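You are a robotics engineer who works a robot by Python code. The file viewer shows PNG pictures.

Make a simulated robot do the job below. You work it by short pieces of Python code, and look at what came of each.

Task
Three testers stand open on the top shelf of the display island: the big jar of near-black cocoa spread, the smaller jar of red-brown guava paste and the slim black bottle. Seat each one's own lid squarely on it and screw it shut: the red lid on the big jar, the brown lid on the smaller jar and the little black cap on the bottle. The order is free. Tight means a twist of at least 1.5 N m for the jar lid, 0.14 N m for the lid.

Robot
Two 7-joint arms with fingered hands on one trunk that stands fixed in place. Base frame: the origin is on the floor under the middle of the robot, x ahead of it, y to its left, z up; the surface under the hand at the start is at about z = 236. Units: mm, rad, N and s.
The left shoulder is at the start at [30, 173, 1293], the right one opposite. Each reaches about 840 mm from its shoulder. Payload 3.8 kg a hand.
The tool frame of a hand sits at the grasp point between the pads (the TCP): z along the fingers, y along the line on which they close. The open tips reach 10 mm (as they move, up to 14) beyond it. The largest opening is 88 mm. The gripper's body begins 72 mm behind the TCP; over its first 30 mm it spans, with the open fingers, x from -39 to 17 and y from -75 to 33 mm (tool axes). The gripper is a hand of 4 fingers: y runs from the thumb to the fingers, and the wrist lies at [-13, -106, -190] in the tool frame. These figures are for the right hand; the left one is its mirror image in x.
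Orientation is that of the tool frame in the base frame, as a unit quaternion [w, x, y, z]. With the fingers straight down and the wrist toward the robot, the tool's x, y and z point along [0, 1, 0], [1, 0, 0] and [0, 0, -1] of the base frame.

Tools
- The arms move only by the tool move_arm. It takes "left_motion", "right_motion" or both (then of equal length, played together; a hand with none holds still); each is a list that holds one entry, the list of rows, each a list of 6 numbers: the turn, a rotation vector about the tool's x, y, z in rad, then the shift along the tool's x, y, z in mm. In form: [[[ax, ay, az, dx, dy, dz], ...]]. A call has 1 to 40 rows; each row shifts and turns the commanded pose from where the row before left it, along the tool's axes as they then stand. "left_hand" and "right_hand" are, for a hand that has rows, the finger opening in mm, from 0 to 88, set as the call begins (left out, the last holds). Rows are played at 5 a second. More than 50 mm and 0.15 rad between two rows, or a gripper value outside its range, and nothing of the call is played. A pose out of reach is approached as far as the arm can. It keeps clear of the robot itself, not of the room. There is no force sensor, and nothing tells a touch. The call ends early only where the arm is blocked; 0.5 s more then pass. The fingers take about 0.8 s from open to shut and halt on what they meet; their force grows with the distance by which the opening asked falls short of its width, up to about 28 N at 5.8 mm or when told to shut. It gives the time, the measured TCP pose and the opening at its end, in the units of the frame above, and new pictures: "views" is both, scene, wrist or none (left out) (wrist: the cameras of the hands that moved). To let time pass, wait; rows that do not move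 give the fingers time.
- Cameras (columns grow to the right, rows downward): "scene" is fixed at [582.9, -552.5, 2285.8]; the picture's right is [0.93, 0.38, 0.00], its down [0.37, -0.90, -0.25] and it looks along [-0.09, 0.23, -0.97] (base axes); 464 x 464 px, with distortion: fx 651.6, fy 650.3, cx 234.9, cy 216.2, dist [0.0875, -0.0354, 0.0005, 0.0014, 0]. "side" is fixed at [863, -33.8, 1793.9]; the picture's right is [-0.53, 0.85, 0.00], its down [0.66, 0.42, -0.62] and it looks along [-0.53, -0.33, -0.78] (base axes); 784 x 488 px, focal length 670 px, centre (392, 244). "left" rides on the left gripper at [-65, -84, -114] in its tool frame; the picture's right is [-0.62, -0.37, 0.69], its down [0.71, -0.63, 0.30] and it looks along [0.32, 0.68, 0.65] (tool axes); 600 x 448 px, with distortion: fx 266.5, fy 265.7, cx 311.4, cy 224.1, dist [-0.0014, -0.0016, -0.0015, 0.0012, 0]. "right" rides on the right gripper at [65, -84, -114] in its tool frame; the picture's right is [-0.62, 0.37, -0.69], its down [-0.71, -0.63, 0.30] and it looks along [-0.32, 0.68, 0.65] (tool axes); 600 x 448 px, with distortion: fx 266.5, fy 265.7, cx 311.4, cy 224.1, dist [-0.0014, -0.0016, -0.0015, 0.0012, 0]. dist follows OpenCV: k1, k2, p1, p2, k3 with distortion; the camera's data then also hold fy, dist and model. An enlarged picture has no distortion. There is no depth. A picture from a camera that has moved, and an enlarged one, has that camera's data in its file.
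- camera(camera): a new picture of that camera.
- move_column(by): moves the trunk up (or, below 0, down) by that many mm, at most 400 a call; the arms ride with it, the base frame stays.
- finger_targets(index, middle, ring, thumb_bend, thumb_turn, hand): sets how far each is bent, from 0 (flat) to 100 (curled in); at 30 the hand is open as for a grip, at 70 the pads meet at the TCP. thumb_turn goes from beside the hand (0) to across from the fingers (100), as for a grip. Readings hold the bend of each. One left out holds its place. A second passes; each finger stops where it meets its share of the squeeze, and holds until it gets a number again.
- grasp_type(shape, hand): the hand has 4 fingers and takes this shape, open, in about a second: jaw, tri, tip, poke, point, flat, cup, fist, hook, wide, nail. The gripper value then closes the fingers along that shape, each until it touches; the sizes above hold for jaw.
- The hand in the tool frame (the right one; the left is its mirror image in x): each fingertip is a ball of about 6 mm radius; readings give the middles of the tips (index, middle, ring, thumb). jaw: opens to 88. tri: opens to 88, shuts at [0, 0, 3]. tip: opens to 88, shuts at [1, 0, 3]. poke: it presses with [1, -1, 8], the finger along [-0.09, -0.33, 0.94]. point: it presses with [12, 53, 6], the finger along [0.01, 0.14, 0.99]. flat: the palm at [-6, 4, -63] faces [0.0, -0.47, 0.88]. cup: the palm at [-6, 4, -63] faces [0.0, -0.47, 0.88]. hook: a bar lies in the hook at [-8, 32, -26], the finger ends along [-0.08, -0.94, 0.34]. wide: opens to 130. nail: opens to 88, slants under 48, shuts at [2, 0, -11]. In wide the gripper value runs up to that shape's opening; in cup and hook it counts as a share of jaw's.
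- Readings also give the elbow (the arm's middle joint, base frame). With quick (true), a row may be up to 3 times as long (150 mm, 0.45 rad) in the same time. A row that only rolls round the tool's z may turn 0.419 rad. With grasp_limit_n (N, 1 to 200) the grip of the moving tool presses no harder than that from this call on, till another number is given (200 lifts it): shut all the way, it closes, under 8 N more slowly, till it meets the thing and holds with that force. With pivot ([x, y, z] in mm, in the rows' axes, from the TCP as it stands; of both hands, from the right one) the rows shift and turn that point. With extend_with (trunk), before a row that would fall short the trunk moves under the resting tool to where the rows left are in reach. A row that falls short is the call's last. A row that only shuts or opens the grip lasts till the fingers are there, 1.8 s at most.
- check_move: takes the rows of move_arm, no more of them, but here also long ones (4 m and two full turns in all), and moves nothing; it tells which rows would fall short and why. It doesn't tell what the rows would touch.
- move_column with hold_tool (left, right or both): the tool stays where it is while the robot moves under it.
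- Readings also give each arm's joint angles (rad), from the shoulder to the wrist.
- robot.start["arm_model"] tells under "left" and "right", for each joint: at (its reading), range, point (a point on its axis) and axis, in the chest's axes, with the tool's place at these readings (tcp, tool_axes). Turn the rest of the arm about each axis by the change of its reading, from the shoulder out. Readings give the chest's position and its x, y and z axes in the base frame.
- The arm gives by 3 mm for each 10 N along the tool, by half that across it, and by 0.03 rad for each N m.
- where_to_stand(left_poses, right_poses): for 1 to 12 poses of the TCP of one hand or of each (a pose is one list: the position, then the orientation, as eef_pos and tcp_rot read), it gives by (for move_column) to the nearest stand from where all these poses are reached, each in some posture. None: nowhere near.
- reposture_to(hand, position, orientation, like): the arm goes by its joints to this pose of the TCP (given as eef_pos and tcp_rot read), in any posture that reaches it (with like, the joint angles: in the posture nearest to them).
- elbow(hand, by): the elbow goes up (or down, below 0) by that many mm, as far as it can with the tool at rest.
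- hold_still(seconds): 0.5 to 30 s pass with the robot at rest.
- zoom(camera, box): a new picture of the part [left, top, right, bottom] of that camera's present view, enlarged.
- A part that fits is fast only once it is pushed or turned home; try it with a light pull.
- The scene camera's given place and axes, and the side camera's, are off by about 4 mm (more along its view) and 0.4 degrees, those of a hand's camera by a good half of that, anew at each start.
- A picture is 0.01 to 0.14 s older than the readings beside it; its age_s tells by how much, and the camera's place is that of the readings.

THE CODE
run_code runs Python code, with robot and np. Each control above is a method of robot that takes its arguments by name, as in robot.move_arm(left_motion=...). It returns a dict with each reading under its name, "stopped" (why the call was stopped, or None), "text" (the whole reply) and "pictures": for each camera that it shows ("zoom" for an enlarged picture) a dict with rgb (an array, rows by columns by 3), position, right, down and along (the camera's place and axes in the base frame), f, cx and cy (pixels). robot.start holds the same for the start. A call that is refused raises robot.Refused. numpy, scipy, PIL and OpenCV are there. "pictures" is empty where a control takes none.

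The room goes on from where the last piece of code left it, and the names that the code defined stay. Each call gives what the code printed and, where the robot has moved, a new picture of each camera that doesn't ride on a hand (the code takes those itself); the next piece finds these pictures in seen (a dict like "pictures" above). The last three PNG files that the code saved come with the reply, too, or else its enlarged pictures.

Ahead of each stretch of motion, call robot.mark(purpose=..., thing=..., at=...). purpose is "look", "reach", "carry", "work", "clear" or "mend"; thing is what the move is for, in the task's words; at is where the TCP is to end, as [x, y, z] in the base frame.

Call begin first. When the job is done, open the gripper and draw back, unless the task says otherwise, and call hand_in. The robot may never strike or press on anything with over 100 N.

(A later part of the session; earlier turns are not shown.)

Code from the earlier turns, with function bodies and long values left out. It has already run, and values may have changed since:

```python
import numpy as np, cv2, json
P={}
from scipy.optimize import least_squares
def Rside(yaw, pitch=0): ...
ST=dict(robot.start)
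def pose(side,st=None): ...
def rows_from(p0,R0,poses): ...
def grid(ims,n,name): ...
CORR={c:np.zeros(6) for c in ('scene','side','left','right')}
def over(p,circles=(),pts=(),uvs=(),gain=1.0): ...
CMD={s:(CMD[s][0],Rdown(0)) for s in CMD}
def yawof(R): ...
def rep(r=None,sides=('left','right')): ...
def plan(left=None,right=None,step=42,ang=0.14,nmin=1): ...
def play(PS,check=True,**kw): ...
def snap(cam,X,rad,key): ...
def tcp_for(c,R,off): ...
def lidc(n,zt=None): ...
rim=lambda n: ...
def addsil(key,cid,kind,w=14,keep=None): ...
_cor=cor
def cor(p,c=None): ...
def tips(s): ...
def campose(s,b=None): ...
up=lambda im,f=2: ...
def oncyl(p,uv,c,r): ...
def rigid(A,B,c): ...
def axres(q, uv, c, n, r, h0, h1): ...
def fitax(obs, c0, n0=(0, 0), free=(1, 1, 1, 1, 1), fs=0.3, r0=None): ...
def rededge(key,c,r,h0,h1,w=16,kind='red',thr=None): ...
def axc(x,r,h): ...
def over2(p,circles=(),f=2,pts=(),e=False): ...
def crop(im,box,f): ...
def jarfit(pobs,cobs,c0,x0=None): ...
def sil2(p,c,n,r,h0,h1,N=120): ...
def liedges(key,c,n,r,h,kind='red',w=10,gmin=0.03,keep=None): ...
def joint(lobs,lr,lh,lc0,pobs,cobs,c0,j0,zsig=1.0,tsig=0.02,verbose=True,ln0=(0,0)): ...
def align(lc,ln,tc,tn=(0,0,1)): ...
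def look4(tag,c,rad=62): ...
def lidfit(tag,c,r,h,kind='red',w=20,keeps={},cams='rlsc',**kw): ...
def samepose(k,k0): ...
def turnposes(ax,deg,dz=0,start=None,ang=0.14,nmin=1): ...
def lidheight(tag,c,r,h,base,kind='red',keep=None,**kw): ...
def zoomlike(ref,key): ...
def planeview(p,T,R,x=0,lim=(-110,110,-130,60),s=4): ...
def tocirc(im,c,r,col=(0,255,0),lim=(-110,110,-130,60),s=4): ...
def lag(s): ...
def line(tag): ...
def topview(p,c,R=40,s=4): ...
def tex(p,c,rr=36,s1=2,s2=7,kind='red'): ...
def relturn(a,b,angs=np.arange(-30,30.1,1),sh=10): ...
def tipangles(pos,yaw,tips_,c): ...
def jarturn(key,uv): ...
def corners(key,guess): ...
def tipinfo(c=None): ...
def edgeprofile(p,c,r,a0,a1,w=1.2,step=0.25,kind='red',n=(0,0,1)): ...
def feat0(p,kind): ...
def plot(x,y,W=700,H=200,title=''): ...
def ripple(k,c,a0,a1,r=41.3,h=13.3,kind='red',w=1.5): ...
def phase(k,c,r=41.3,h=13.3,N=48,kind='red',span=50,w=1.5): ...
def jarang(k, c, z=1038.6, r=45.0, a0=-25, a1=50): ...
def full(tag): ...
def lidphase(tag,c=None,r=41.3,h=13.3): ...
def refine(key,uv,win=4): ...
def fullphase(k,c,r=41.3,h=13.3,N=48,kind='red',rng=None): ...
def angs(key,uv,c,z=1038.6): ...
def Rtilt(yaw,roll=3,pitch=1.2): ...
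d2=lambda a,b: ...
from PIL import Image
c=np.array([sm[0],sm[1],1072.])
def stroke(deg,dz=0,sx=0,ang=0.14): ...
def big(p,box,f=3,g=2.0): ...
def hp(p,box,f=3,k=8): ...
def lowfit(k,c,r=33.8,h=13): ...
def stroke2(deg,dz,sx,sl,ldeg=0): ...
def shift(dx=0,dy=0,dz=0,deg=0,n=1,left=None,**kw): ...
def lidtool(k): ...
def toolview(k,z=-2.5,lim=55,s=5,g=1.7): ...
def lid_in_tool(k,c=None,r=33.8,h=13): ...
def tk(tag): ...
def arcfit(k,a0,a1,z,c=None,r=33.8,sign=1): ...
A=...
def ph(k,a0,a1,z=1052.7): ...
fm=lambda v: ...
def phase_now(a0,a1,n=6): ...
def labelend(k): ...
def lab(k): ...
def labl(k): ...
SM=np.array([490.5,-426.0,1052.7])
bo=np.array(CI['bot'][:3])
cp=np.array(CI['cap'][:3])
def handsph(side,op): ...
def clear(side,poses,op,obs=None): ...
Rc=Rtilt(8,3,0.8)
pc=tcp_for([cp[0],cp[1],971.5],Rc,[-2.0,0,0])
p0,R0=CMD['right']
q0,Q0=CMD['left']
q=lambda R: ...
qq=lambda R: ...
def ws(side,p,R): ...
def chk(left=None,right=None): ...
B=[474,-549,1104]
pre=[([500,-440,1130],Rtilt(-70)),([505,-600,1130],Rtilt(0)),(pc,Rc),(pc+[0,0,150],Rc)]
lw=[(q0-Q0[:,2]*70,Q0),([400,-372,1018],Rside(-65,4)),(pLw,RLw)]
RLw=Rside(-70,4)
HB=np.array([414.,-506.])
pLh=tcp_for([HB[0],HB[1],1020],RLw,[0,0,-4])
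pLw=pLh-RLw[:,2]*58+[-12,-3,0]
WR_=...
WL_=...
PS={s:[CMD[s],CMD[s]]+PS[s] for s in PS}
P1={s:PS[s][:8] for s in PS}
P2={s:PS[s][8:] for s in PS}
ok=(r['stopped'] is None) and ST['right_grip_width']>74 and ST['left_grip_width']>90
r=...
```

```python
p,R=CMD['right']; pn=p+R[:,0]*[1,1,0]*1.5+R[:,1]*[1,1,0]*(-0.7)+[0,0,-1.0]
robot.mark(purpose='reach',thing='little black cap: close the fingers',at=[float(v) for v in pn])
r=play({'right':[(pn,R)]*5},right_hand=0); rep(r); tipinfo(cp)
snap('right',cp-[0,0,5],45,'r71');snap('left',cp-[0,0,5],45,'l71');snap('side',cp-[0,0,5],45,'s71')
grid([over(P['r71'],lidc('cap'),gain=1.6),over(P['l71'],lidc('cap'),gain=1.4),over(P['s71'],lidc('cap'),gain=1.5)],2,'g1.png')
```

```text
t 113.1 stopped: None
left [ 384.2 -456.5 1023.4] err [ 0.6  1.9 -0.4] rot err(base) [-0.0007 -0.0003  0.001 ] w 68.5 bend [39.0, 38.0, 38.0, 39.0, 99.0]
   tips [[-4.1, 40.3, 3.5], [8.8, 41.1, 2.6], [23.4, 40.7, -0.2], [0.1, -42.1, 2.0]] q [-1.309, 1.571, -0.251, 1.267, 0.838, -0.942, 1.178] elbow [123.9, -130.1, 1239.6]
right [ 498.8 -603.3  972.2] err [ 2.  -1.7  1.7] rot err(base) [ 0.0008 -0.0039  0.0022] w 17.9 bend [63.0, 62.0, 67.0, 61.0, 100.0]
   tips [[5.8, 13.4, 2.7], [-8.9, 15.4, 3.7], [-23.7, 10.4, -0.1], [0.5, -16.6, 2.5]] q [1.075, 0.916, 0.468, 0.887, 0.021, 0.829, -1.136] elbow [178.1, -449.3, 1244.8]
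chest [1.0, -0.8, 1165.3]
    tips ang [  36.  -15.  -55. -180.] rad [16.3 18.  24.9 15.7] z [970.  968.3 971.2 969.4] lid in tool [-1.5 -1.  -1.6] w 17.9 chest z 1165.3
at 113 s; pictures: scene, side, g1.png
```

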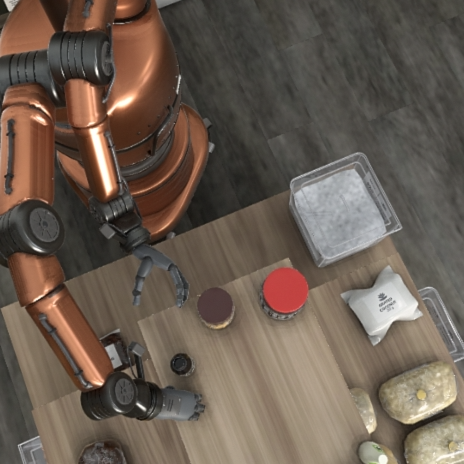

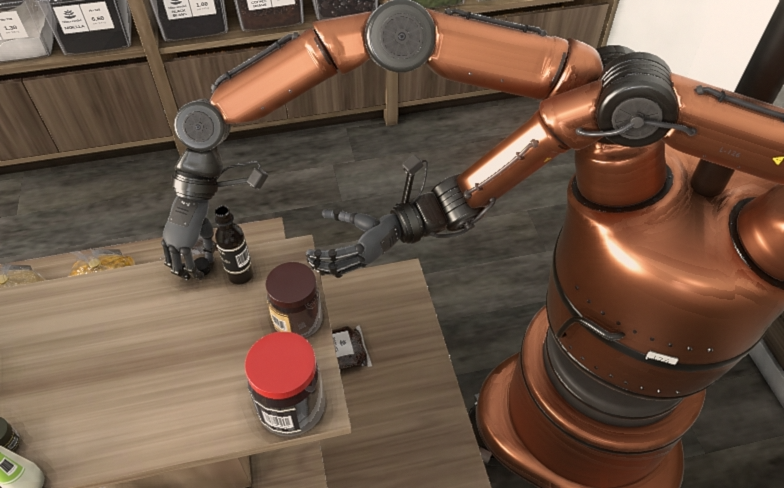

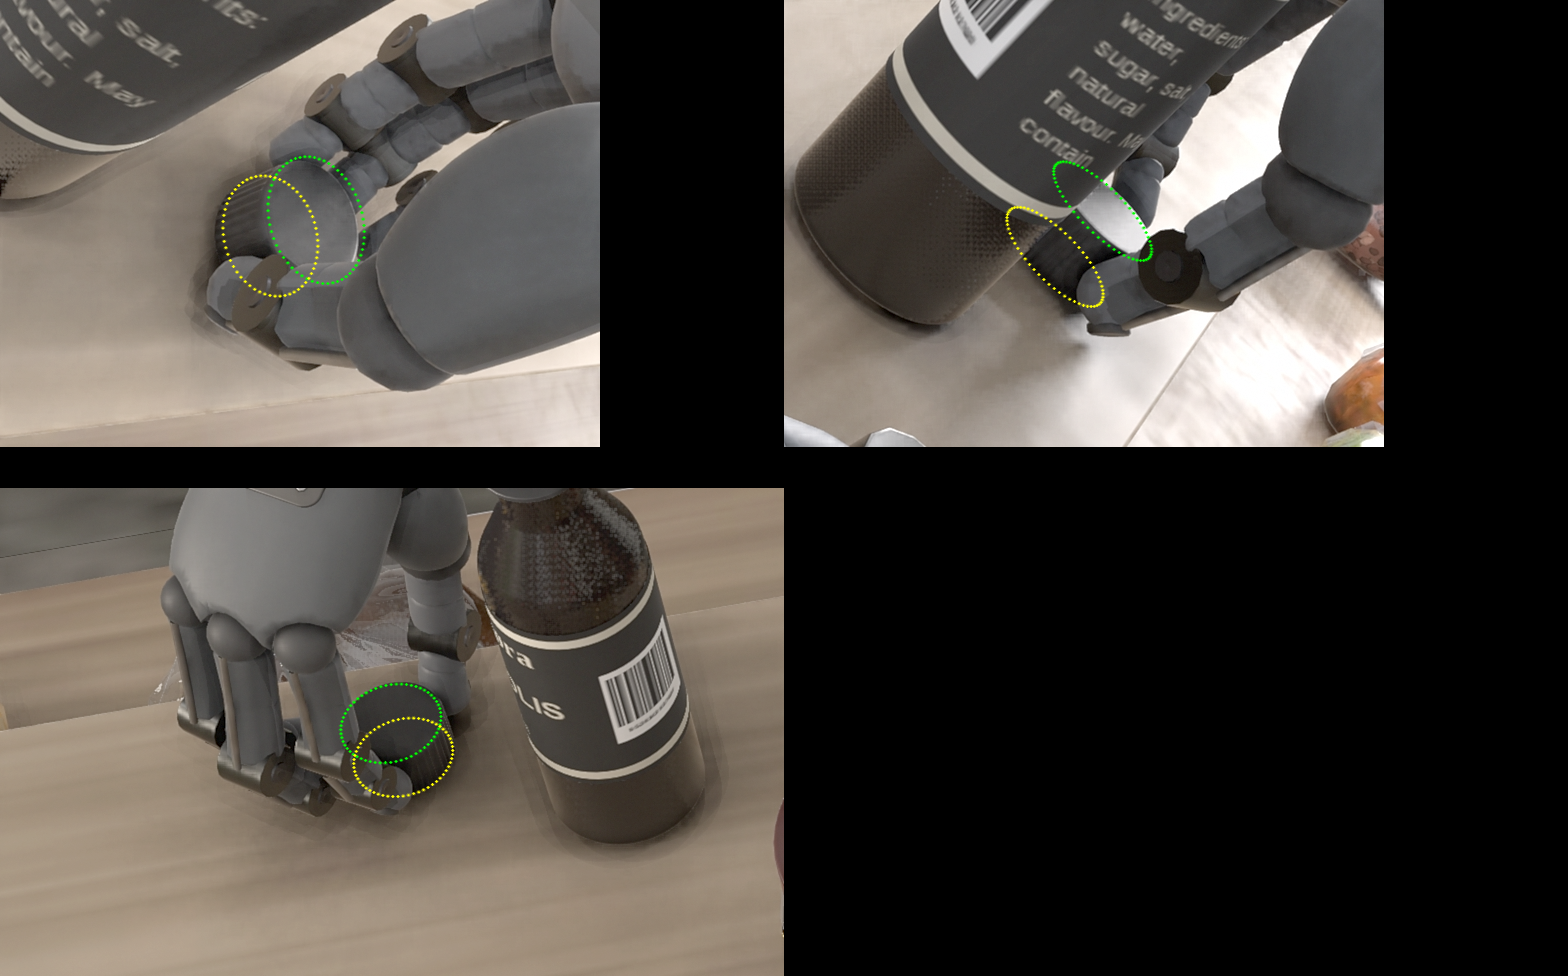

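```python
p0,R0=CMD['right']; offC=R0.T@(cp+[-0.3,0,0]-p0); print(offC)
Rh=Rtilt(40,3,0.8); ph_=tcp_for([bo[0],bo[1],1129.0],Rh,offC)
W=[(p0+[0,0,70],R0),(np.array([497,-600,1108]),Rtilt(16,3,.8)),(np.array([487,-578,1134]),Rtilt(29,3,.8)),(ph_,Rh)]
PS=plan(right=W,step=38,ang=0.14)
for (p,R),d in zip(PS['right'],clear('right',PS['right'],20)): c_=p+R@offC; print(c_.round(0),round(yawof(R)),d,round(np.hypot(*(c_-bo)[:2])))
robot.mark(purpose='carry',thing='little black cap onto the bottle',at=[float(v) for v in ph_])
r=play(PS); rep(r)
c=np.array([bo[0],bo[1],1129.]); tipinfo(c)
for cam,k,rad in (('right','r',40),('left','l',40),('side','s',40),('scene','c',40)): snap(cam,c-[0,0,18],rad,k+'72')
grid([over(P[k+'72'],[(c,12.8),(c-[0,0,14.6],12.8),(bo,9.4)],gain=1.7) for k in 'rlsc'],2,'g1.png')
```

```text
[-3.28042716  0.4503073  -3.39574903]
[ 498. -605.  985.] 8 {'big': 196, 'small': 107, 'bot': 21, 'neck': 28} 61
[ 498. -605. 1007.] 8 {'big': 196, 'small': 117, 'bot': 24, 'neck': 28} 61
[ 498. -605. 1040.] 8 {'big': 196, 'small': 124, 'bot': 26, 'neck': 29} 61
[ 498. -605. 1076.] 10 {'big': 196, 'small': 124, 'bot': 26, 'neck': 33} 61
[ 498. -603. 1108.] 15 {'big': 200, 'small': 130, 'bot': 39, 'neck': 34} 60
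[ 496. -598. 1126.] 21 {'big': 199, 'small': 131, 'bot': 50, 'neck': 28} 54
[ 491. -584. 1137.] 27 {'big': 192, 'small': 124, 'bot': 55, 'neck': 21} 39
[ 484. -569. 1136.] 34 {'big': 181, 'small': 111, 'bot': 53, 'neck': 13} 22
[ 478. -556. 1133.] 38 {'big': 171, 'small': 99, 'bot': 49, 'neck': 9} 8
[ 474. -549. 1129.] 40 {'big': 166, 'small': 91, 'bot': 44, 'neck': 5} 0
right hand would fall short: row 6 (row 6: the arm is stretched; short by 10.0 mm and 0.052 rad; another posture of the arm reaches the last pose; with extend_with the robot looks for a place from which the rows are in reach)
right fingertips at the last pose, as now bent (base frame): [[480.0, -534.0, 1125.0], [490.0, -544.0, 1123.0], [495.0, -558.0, 1126.0], [459.0, -557.0, 1124.0]]
Traceback (most recent call last):
  File "code117", line 7, in <module>
    r=play(PS); rep(r)
  File "code19", line 39, in play
    if 'every row is in reach' not in t: print(t); raise ValueError('not in reach')
                                                   ^^^^^^^^^^^^^^^^^^^^^^^^^^^^^^^^
ValueError: not in reach
at 113 s; pictures: scene, side
```

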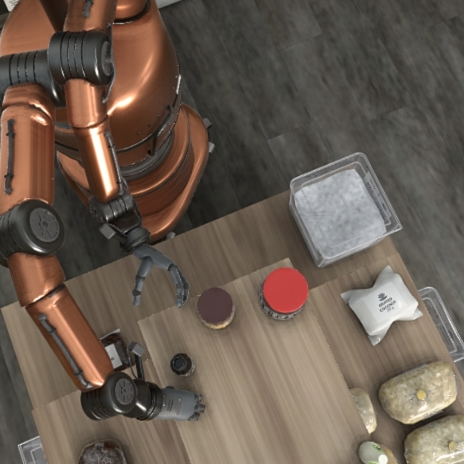

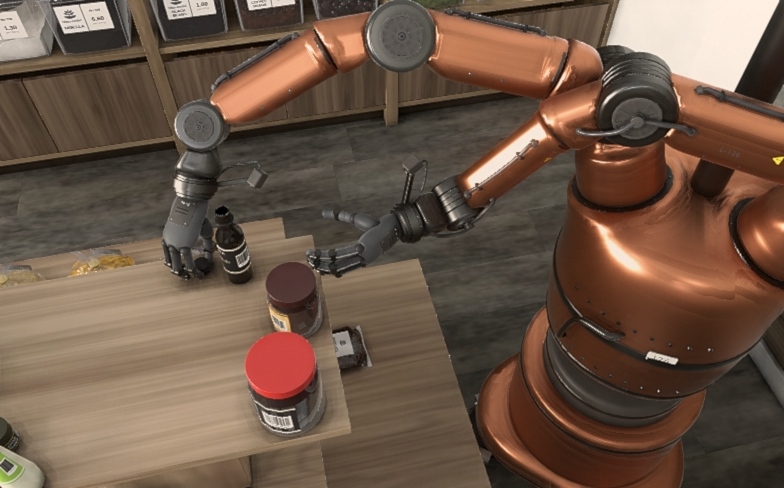

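```python
for yf in (35,30,25,20):
    Rh=Rtilt(yf,3,0.8); ph_=tcp_for([bo[0],bo[1],1129.0],Rh,offC)
    W=[(p0+[0,0,65],R0),(np.array([495,-596,1103]),Rtilt(6,3,.8)),(np.array([485,-574,1131]),Rtilt(12,3,.8)),(ph_,Rh)]
    PS=plan(right=W,step=38,ang=0.14)
    t=robot.check_move(right_motion=[rows_from(*CMD['right'],PS['right'])])['text']; print(yf,t[:150])
    if 'every row' in t: break
for (p,R),d in zip(PS['right'],clear('right',PS['right'],20)): c_=p+R@offC; print(c_.round(0),round(yawof(R)),d,round(np.hypot(*(c_-bo)[:2])))
```

```text
35 every row is in reach
right fingertips at the last pose, as now bent (base frame): [[481.0, -534.0, 1125.0], [490.0, -545.0, 1123.0], [494.0, -560.0, 
[ 498. -605.  986.] 8 {'big': 195, 'small': 108, 'bot': 21, 'neck': 28} 61
[ 498. -605. 1010.] 8 {'big': 195, 'small': 120, 'bot': 25, 'neck': 28} 61
[ 498. -605. 1046.] 8 {'big': 196, 'small': 124, 'bot': 26, 'neck': 30} 61
[ 497. -603. 1084.] 5 {'big': 198, 'small': 125, 'bot': 24, 'neck': 30} 58
[ 493. -594. 1118.] 7 {'big': 198, 'small': 127, 'bot': 40, 'neck': 21} 49
[ 484. -573. 1134.] 14 {'big': 186, 'small': 116, 'bot': 50, 'neck': 14} 26
[ 479. -561. 1134.] 21 {'big': 177, 'small': 105, 'bot': 50, 'neck': 11} 13
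[ 475. -552. 1132.] 28 {'big': 171, 'small': 97, 'bot': 48, 'neck': 9} 4
[ 474. -549. 1130.] 33 {'big': 167, 'small': 93, 'bot': 46, 'neck': 7} 0
[ 474. -549. 1129.] 35 {'big': 166, 'small': 91, 'bot': 44, 'neck': 5} 0
at 113 s; pictures: scene, side
```

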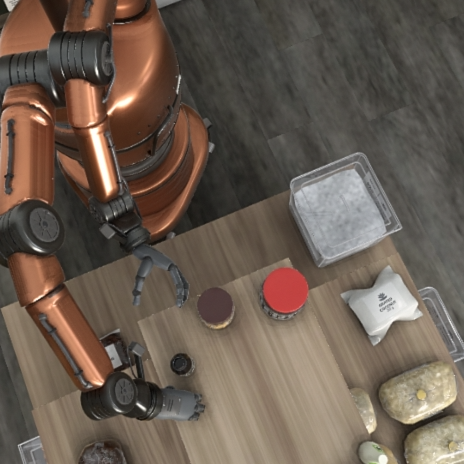

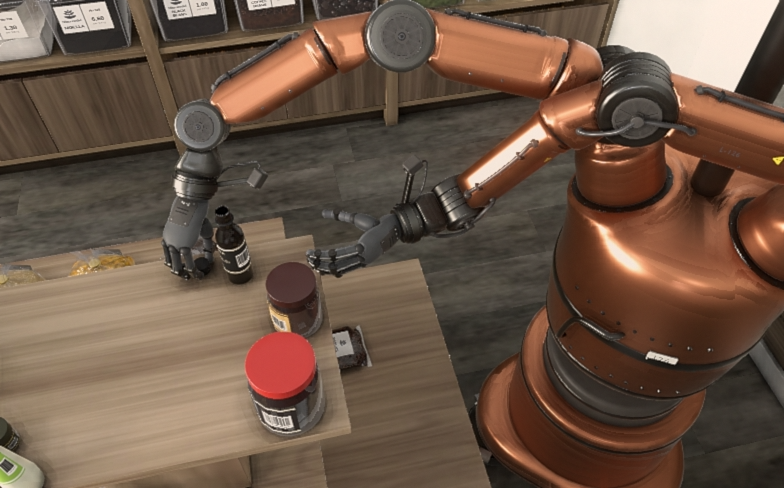

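```python
Rh=Rtilt(30,3,0.8); ph_=tcp_for([bo[0],bo[1],1129.0],Rh,offC)
W=[(p0+[0,0,65],R0),(np.array([495,-596,1103]),Rtilt(6,3,.8)),(np.array([485,-574,1131]),Rtilt(12,3,.8)),(ph_,Rh)]
PS=plan(right=W,step=36,ang=0.14)
robot.mark(purpose='carry',thing='little black cap onto the bottle',at=[float(v) for v in ph_])
r=play(PS); rep(r)
c=np.array([bo[0],bo[1],1129.]); tipinfo(c)
def lookb(tag,c,rad=36):
    for cam,k in (('right','r'),('left','l'),('side','s'),('scene','c')): snap(cam,np.array(c),rad,k+tag)
lookb('72',c-[0,0,18])
grid([over(P[k+'72'],[(c,12.8),(c-[0,0,14.6],12.8),(bo,9.4)],gain=1.7) for k in 'rlsc'],2,'g1.png')
```

```text
t 115.6 stopped: None
left [ 383.9 -456.4 1023.5] err [ 0.3  2.  -0.3] rot err(base) [-0.0007 -0.0003  0.001 ] w 68.5 bend [39.0, 38.0, 38.0, 39.0, 99.0]
   tips [[-4.1, 40.3, 3.5], [8.8, 41.1, 2.6], [23.4, 40.7, -0.2], [0.1, -42.1, 2.0]] q [-1.309, 1.569, -0.251, 1.269, 0.838, -0.942, 1.178] elbow [123.9, -130.1, 1239.6]
right [ 472.2 -545.9 1128.5] err [ 0.  -0.   2.7] rot err(base) [ 0.0058 -0.0015  0.0003] w 11.1 bend [74.0, 55.0, 68.0, 66.0, 100.0]
   tips [[4.2, -2.0, -0.9], [-2.1, 19.5, 5.8], [-25.4, 7.4, 0.8], [-0.3, -4.8, -0.2]] q [1.04, 0.679, 0.545, 0.86, 0.04, 1.276, -1.272] elbow [159.7, -424.5, 1321.3]
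chest [1.0, -0.6, 1165.3]
    tips ang [138.  35. -42. 179.] rad [ 7.9 19.3 23.   6.1] z [1129.6 1122.9 1126.4 1128.6] lid in tool [-3.4  0.4 -0.7] w 11.1 chest z 1165.3
at 116 s; pictures: scene, side, g1.png
```

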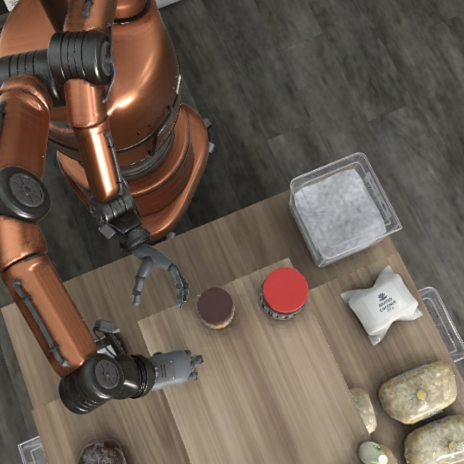

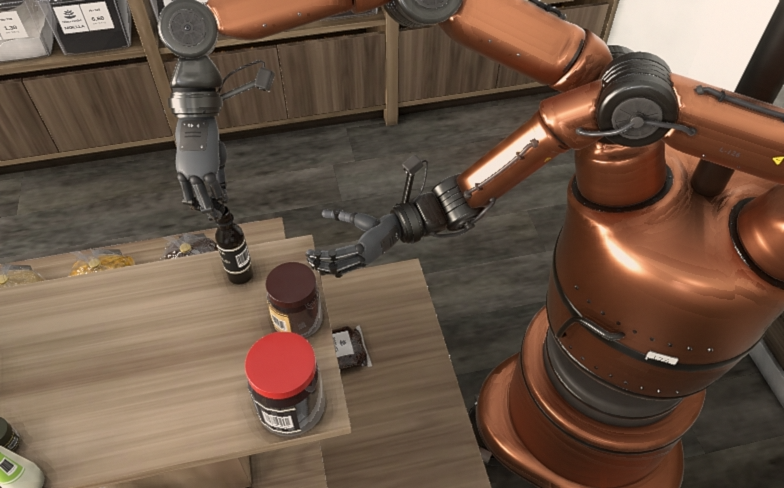

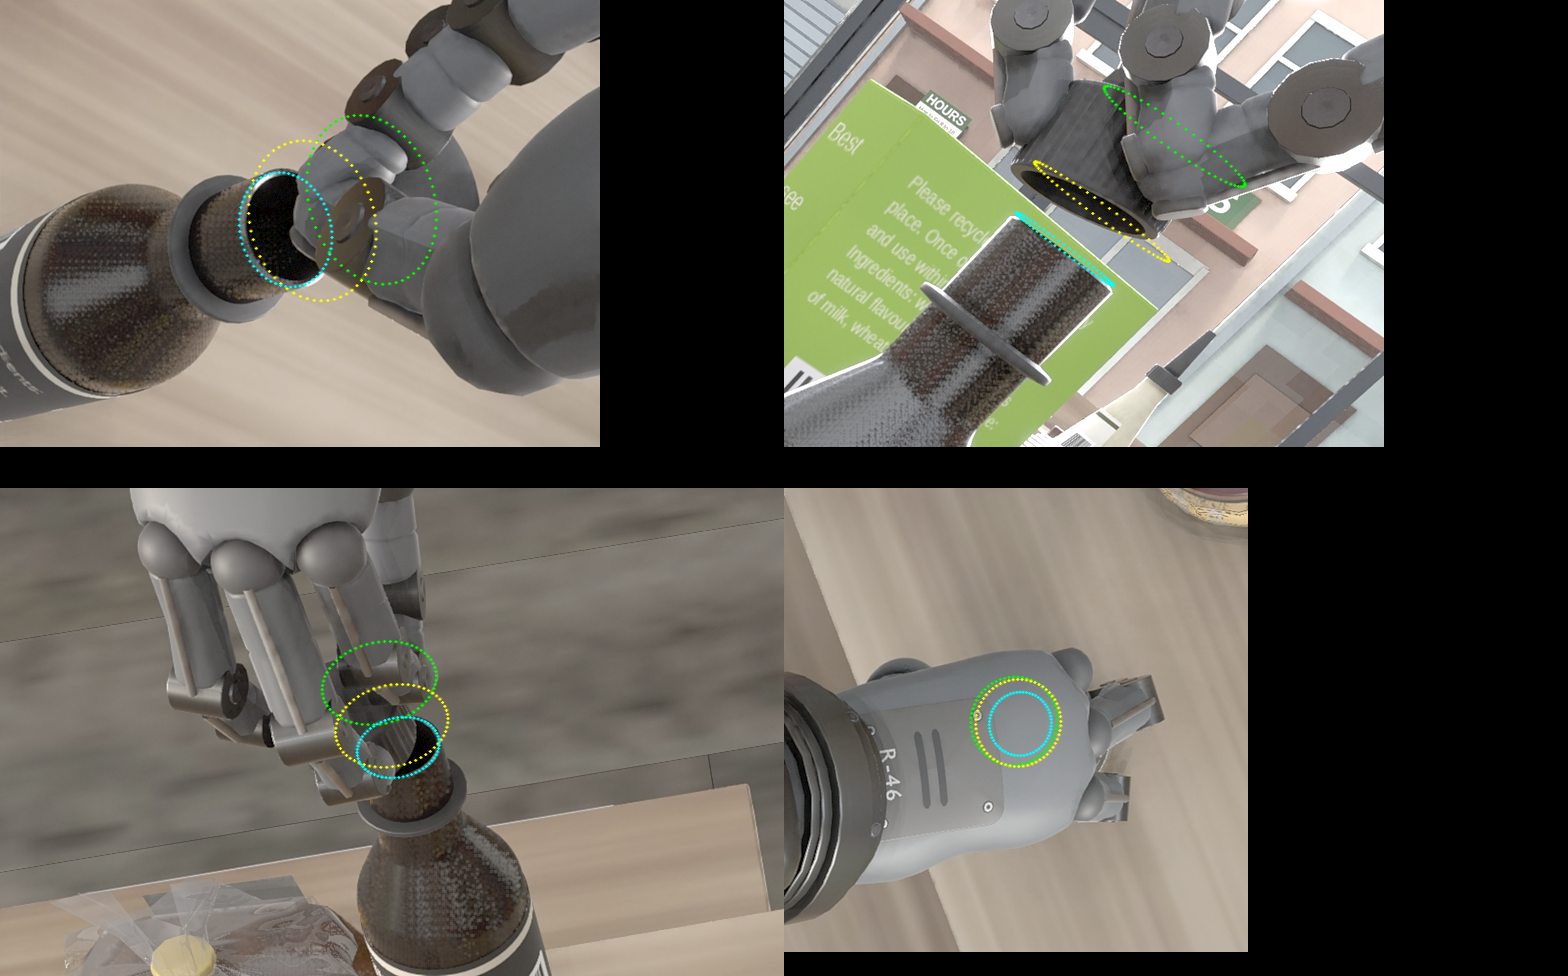

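```python
c2=np.array([478,-556,1120.])
for cam,k,rad in (('right','r',26),('left','l',24),('side','s',30),('scene','c',40)): snap(cam,c2,rad,k+'73')
g=lambda p,gam=2.0:np.clip((p['rgb']/255.)**(1/gam)*255,0,255).astype(np.uint8)
Image.fromarray(up(g(P['l73'],1.6),2)).save('a.png');Image.fromarray(up(g(P['r73'],1.8),2)).save('b.png');Image.fromarray(up(g(P['s73'],2.0),2)).save('c.png')
```

```text
at 116 s; pictures: a.png, b.png, c.png
```

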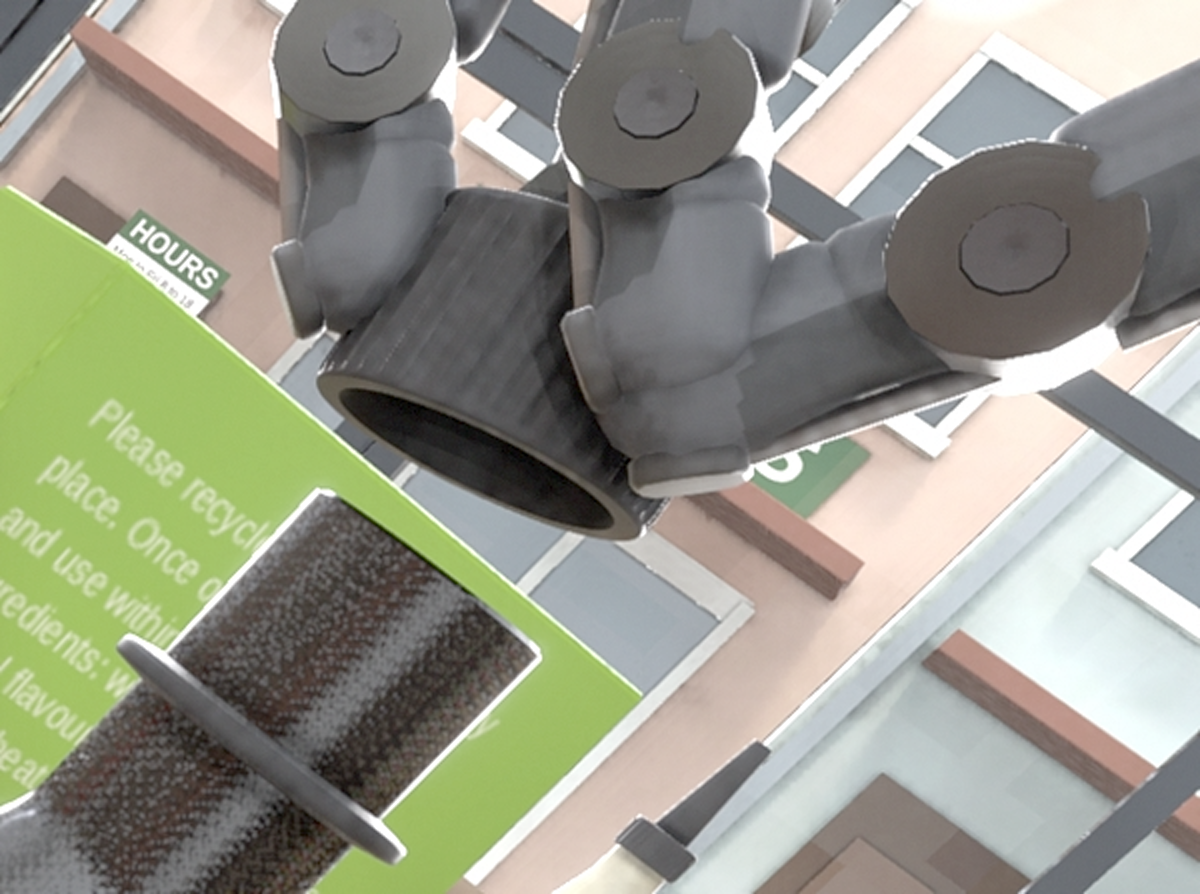

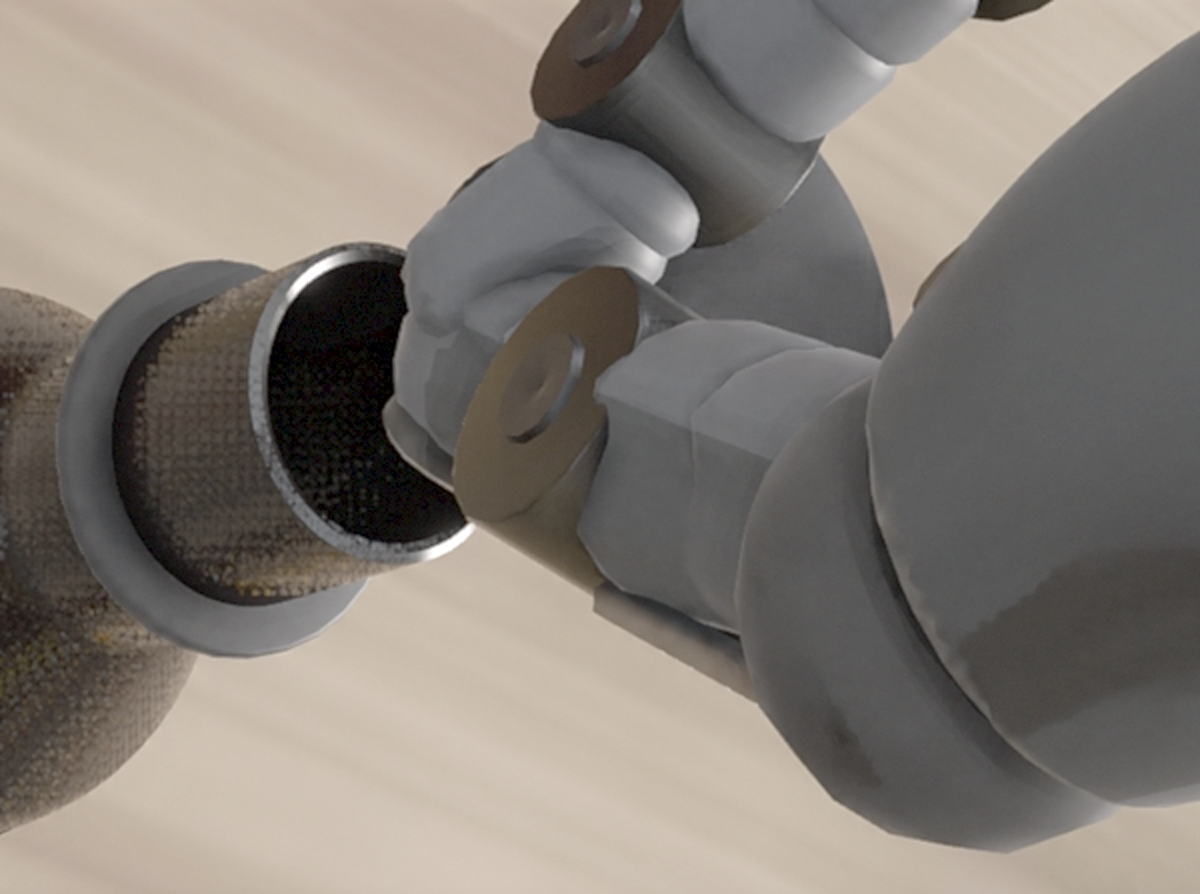

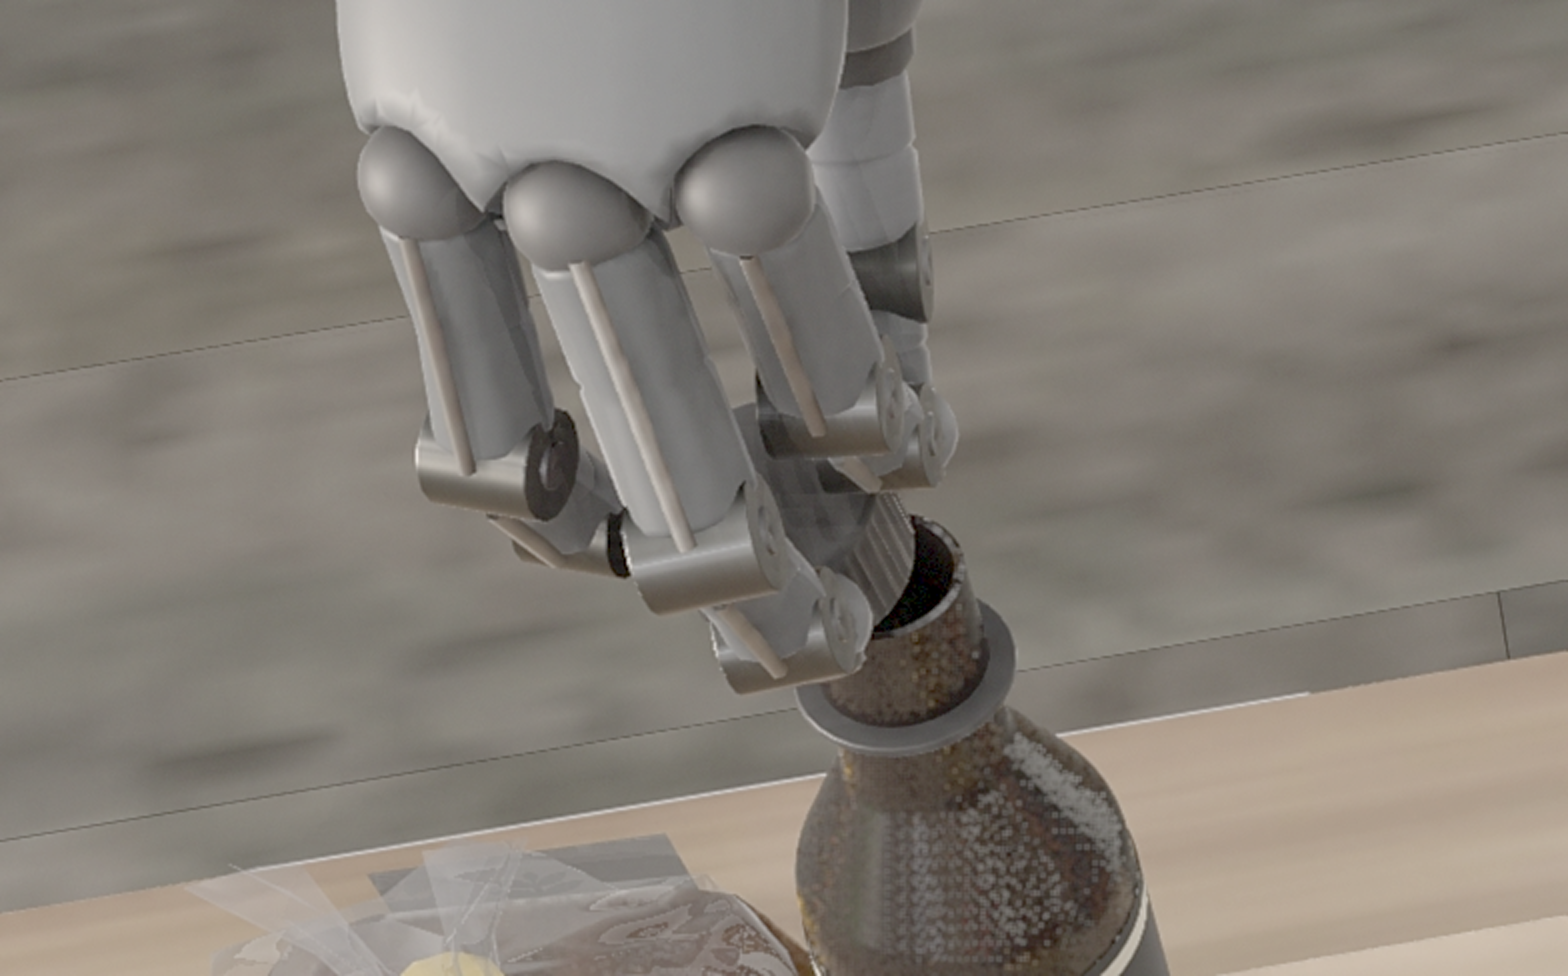

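```python
cb=A([(318,378),(335,372),(380,378),(440,395),(500,420),(560,452),(610,487),(638,520),(632,540),(590,537),(530,520),(470,497),(400,460),(350,420),(325,395)]) if callable(A) else None
A2=lambda L:np.array(L,float)/2
cb=A2([(318,378),(335,372),(380,378),(440,395),(500,420),(560,452),(610,487),(638,520),(632,540),(590,537),(530,520),(470,497),(400,460),(350,420),(325,395)])
ci=A2([(340,396),(360,387),(420,398),(480,424),(540,458),(590,495),(613,522),(590,528),(530,513),(460,482),(390,442),(350,410)])
cs=A2([(335,352),(380,290),(420,240),(450,195),(470,188),(520,191),(565,203),(655,520),(668,500)])
cr=A2([(822,155),(850,195),(875,255),(887,310),(890,340)])
cS=A2([(915,545),(910,575),(895,605),(878,622),(900,498),(910,520),(735,410),(750,404)])
nl=A2([(318,492),(541,655),(260,555),(200,628),(480,722),(410,797),(400,543),(470,596)])
nr=A2([(350,242),(300,262),(262,315),(248,385),(262,460),(305,525),(360,557),(420,560),(468,532)])
ns=A2([(925,518),(955,540),(965,575),(950,610),(915,632),(880,638)])
def capjoint(capobs,neckobs,c0,n0=(0,0),fixn=False,verbose=True,j0=None,tsig=None):
    j0=bo if j0 is None else j0
    keys=sorted({o[0] for o in capobs+neckobs}); hk=[k for k in keys if P[k]['cam'] in('left','right')]; gs=np.array([.9,.9,.9,.003,.003,.003])
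    def f(v,det=False):
        Q={k:_cor(P[k],CORR[P[k]['cam']]+(v[11+6*hk.index(k):][:6]*gs if k in hk else 0)) for k in keys}
        c=c0+v[:3];n=[v[3]/100,v[4]/100,1];j=j0+v[5:8];out=[]
        for k,U,r_,h0,h1 in capobs: out.append(axres(Q[k],U,c,n,r_ if r_ else 10.6+v[8],h0,h1)/0.2)
        for k,U,r_,h0,h1 in neckobs: out.append(axres(Q[k],U,j,[v[9]/100,v[10]/100,1],r_,h0,h1)/0.2)
        out+=[v[11:],np.r_[v[5:7]/3,v[7]/0.7,v[8]/1,v[9:11]/(tsig or 0.3)]]
        return out if det else np.concatenate(out)
    n=11+6*len(hk); jac=lambda v:np.stack([(f(v+0.03*e)-f(v-0.03*e))/0.06 for e in np.eye(n)],1)
    x0=np.zeros(n);x0[3:5]=n0
    s=least_squares(f,x0,jac=jac,loss='soft_l1',max_nfev=40);v=s.x;sd=np.sqrt(np.diag(np.linalg.pinv(s.jac.T@s.jac)))
    c=c0+v[:3];n=np.array([v[3]/100,v[4]/100,1]);n/=np.linalg.norm(n);j=j0+v[5:8]
    if verbose: print('cap top',c.round(1),'axis',n.round(3),'tilt',np.degrees(np.arccos(n[2])).round(1),'neck',j.round(1),'neck tilt%',v[9:11].round(1),'ri',round(10.6+v[8],1),'sd',sd[:8].round(1)); print([(o[0],round(float(np.median(abs(e)))*0.2,2)) for o,e in zip(capobs+neckobs,f(v,True))],v[11:].round(1))
    return c,n,j
cc,cn,nj=capjoint([('l73',cb,12.7,-14.6,-14.6),('l73',ci,None,-14.6,-14.6),('l73',cs,12.7,-14.6,0),('r73',cr,12.7,0,0),('s73',cS,12.7,-14.6,0)],[('l73',nl,10.2,-14,0),('r73',nr,10.2,0,0),('s73',ns,10.2,0,0)],np.array([480,-555,1129.]),(15,-10))
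grid([over(P[k+'73'],[(cc,12.7,cn),(cc-14.6*cn,12.7,cn),(nj,10.2)],gain=1.8) for k in 'rls'],2,'g1.png')
T,R=pose('right');print(R.T@(cc-T),R.T@cn, 'bottom',cc-14.6*cn)
```

```text
cap top [ 485.1 -549.9 1130.1] axis [0.206 0.042 0.978] tilt 12.1 neck [ 474.3 -548.8 1106.9] neck tilt% [ 0. -0.] ri 10.4 sd [0.3 0.4 0.5 0.8 0.7 0.3 0.4 0.5]
[('l73', 0.14), ('l73', 0.13), ('l73', 0.15), ('r73', 0.05), ('s73', 0.05), ('l73', 0.17), ('r73', 0.19), ('s73', 0.2)] [-0.  -0.4 -0.4  1.2  0.4  0.1 -0.4  0.4  0.1 -0.3 -0.3  0. ]
[-9.79559539  9.169613   -1.9900653 ] [-0.01088987  0.21685352 -0.97614341] bottom [ 482.05977674 -550.51948092 1115.82326981]
at 116 s; pictures: g1.png
```

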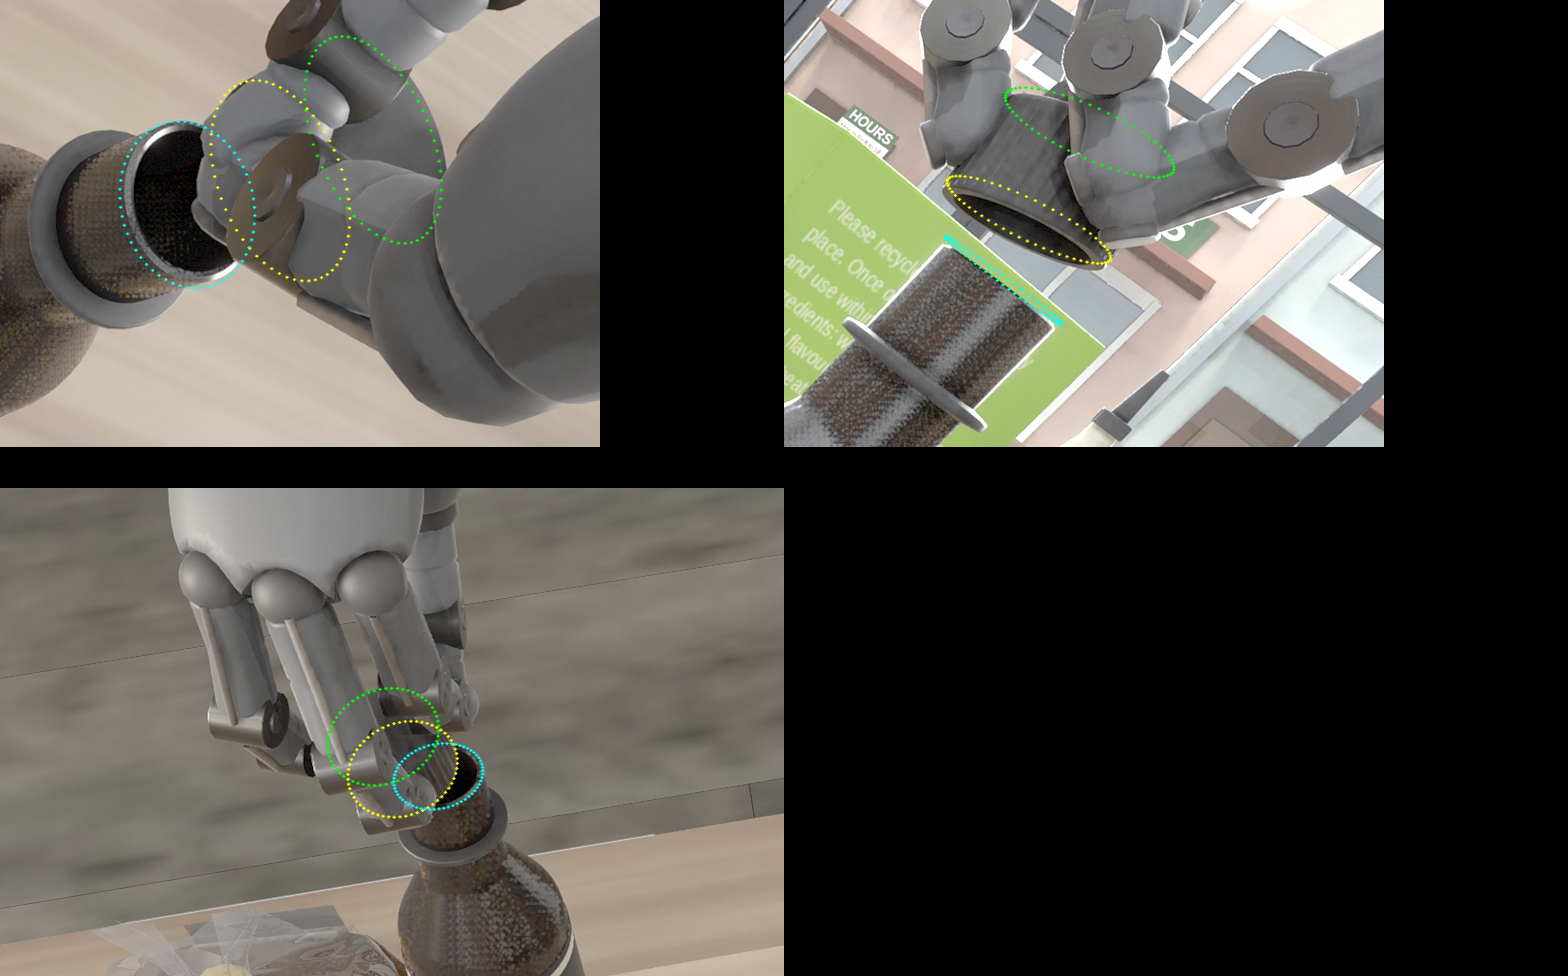

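```python
pa,Ra=align(cc,cn,nj+[0,0,14.6+3.5])
PS=plan(right=[(pa,Ra)],step=10,ang=0.07,nmin=4); print(len(PS['right']))
offK=CMD['right'][1].T@(cc-CMD['right'][0])
for p,R in PS['right']: print((p+R@offK).round(1))
print(chk(right=[(pa,Ra),(pa-[0,0,12],Ra)]+[turnposes(nj,d,0,start=(pa-[0,0,12],Ra))[-1] for d in (-30,-60,-90,-120,-140,-155,-170)])[:250])
robot.mark(purpose='mend',thing='little black cap: level it over the bottle neck',at=[float(v) for v in pa])
r=play(PS); rep(r)
c2=nj+[0,0,6]
for cam,k,rad in (('right','r',26),('left','l',24),('side','s',30)): snap(cam,c2,rad,k+'74')
ct=nj+[0,0,18.1]
Image.fromarray(up(over(P['l74'],[(ct,12.7),(ct-[0,0,14.6],12.7),(nj,10.2)],gain=1.6),2)).save('a.png');Image.fromarray(up(over(P['r74'],[(ct,12.7),(ct-[0,0,14.6],12.7),(nj,10.2)],gain=1.8),2)).save('b.png');Image.fromarray(up(over(P['s74'],[(ct,12.7),(ct-[0,0,14.6],12.7),(nj,10.2)],gain=2),2)).save('c.png')
```

```text
4
[ 483.3 -549.7 1129.3]
[ 479.7 -549.3 1127.6]
[ 476.1 -549.  1125.9]
[ 474.3 -548.8 1125. ]
right hand would fall short: row 7, 8, 9 (row 7: the arm would meet the other arm; short by 1.0 mm and 0.07 rad; no clear posture reaches the last pose from here; with extend_with the robot looks for a place from which the rows are in reach)
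right fi
t 117.6 stopped: None
left [ 384.  -456.5 1023.3] err [ 0.4  1.9 -0.5] rot err(base) [-0.0007 -0.0003  0.001 ] w 68.5 bend [39.0, 38.0, 38.0, 39.0, 99.0]
   tips [[-4.1, 40.3, 3.5], [8.8, 41.1, 2.6], [23.4, 40.7, -0.2], [0.1, -42.1, 2.0]] q [-1.309, 1.562, -0.251, 1.272, 0.838, -0.941, 1.176] elbow [121.8, -129.1, 1236.5]
right [ 464.1 -546.4 1120.4] err [ 1.5 -1.8  2.1] rot err(base) [0.0032 0.0005 0.0051] w 10.6 bend [74.0, 56.0, 71.0, 67.0, 100.0]
   tips [[5.2, -2.1, -1.4], [-7.9, 21.4, 5.2], [-23.7, 3.3, -0.4], [0.6, -4.6, 0.5]] q [1.271, 0.625, 0.714, 1.105, 0.206, 1.08, -1.48] elbow [114.4, -441.1, 1326.6]
chest [1.1, -0.8, 1160.6]
at 118 s; pictures: scene, side, a.png, b.png, c.png
```

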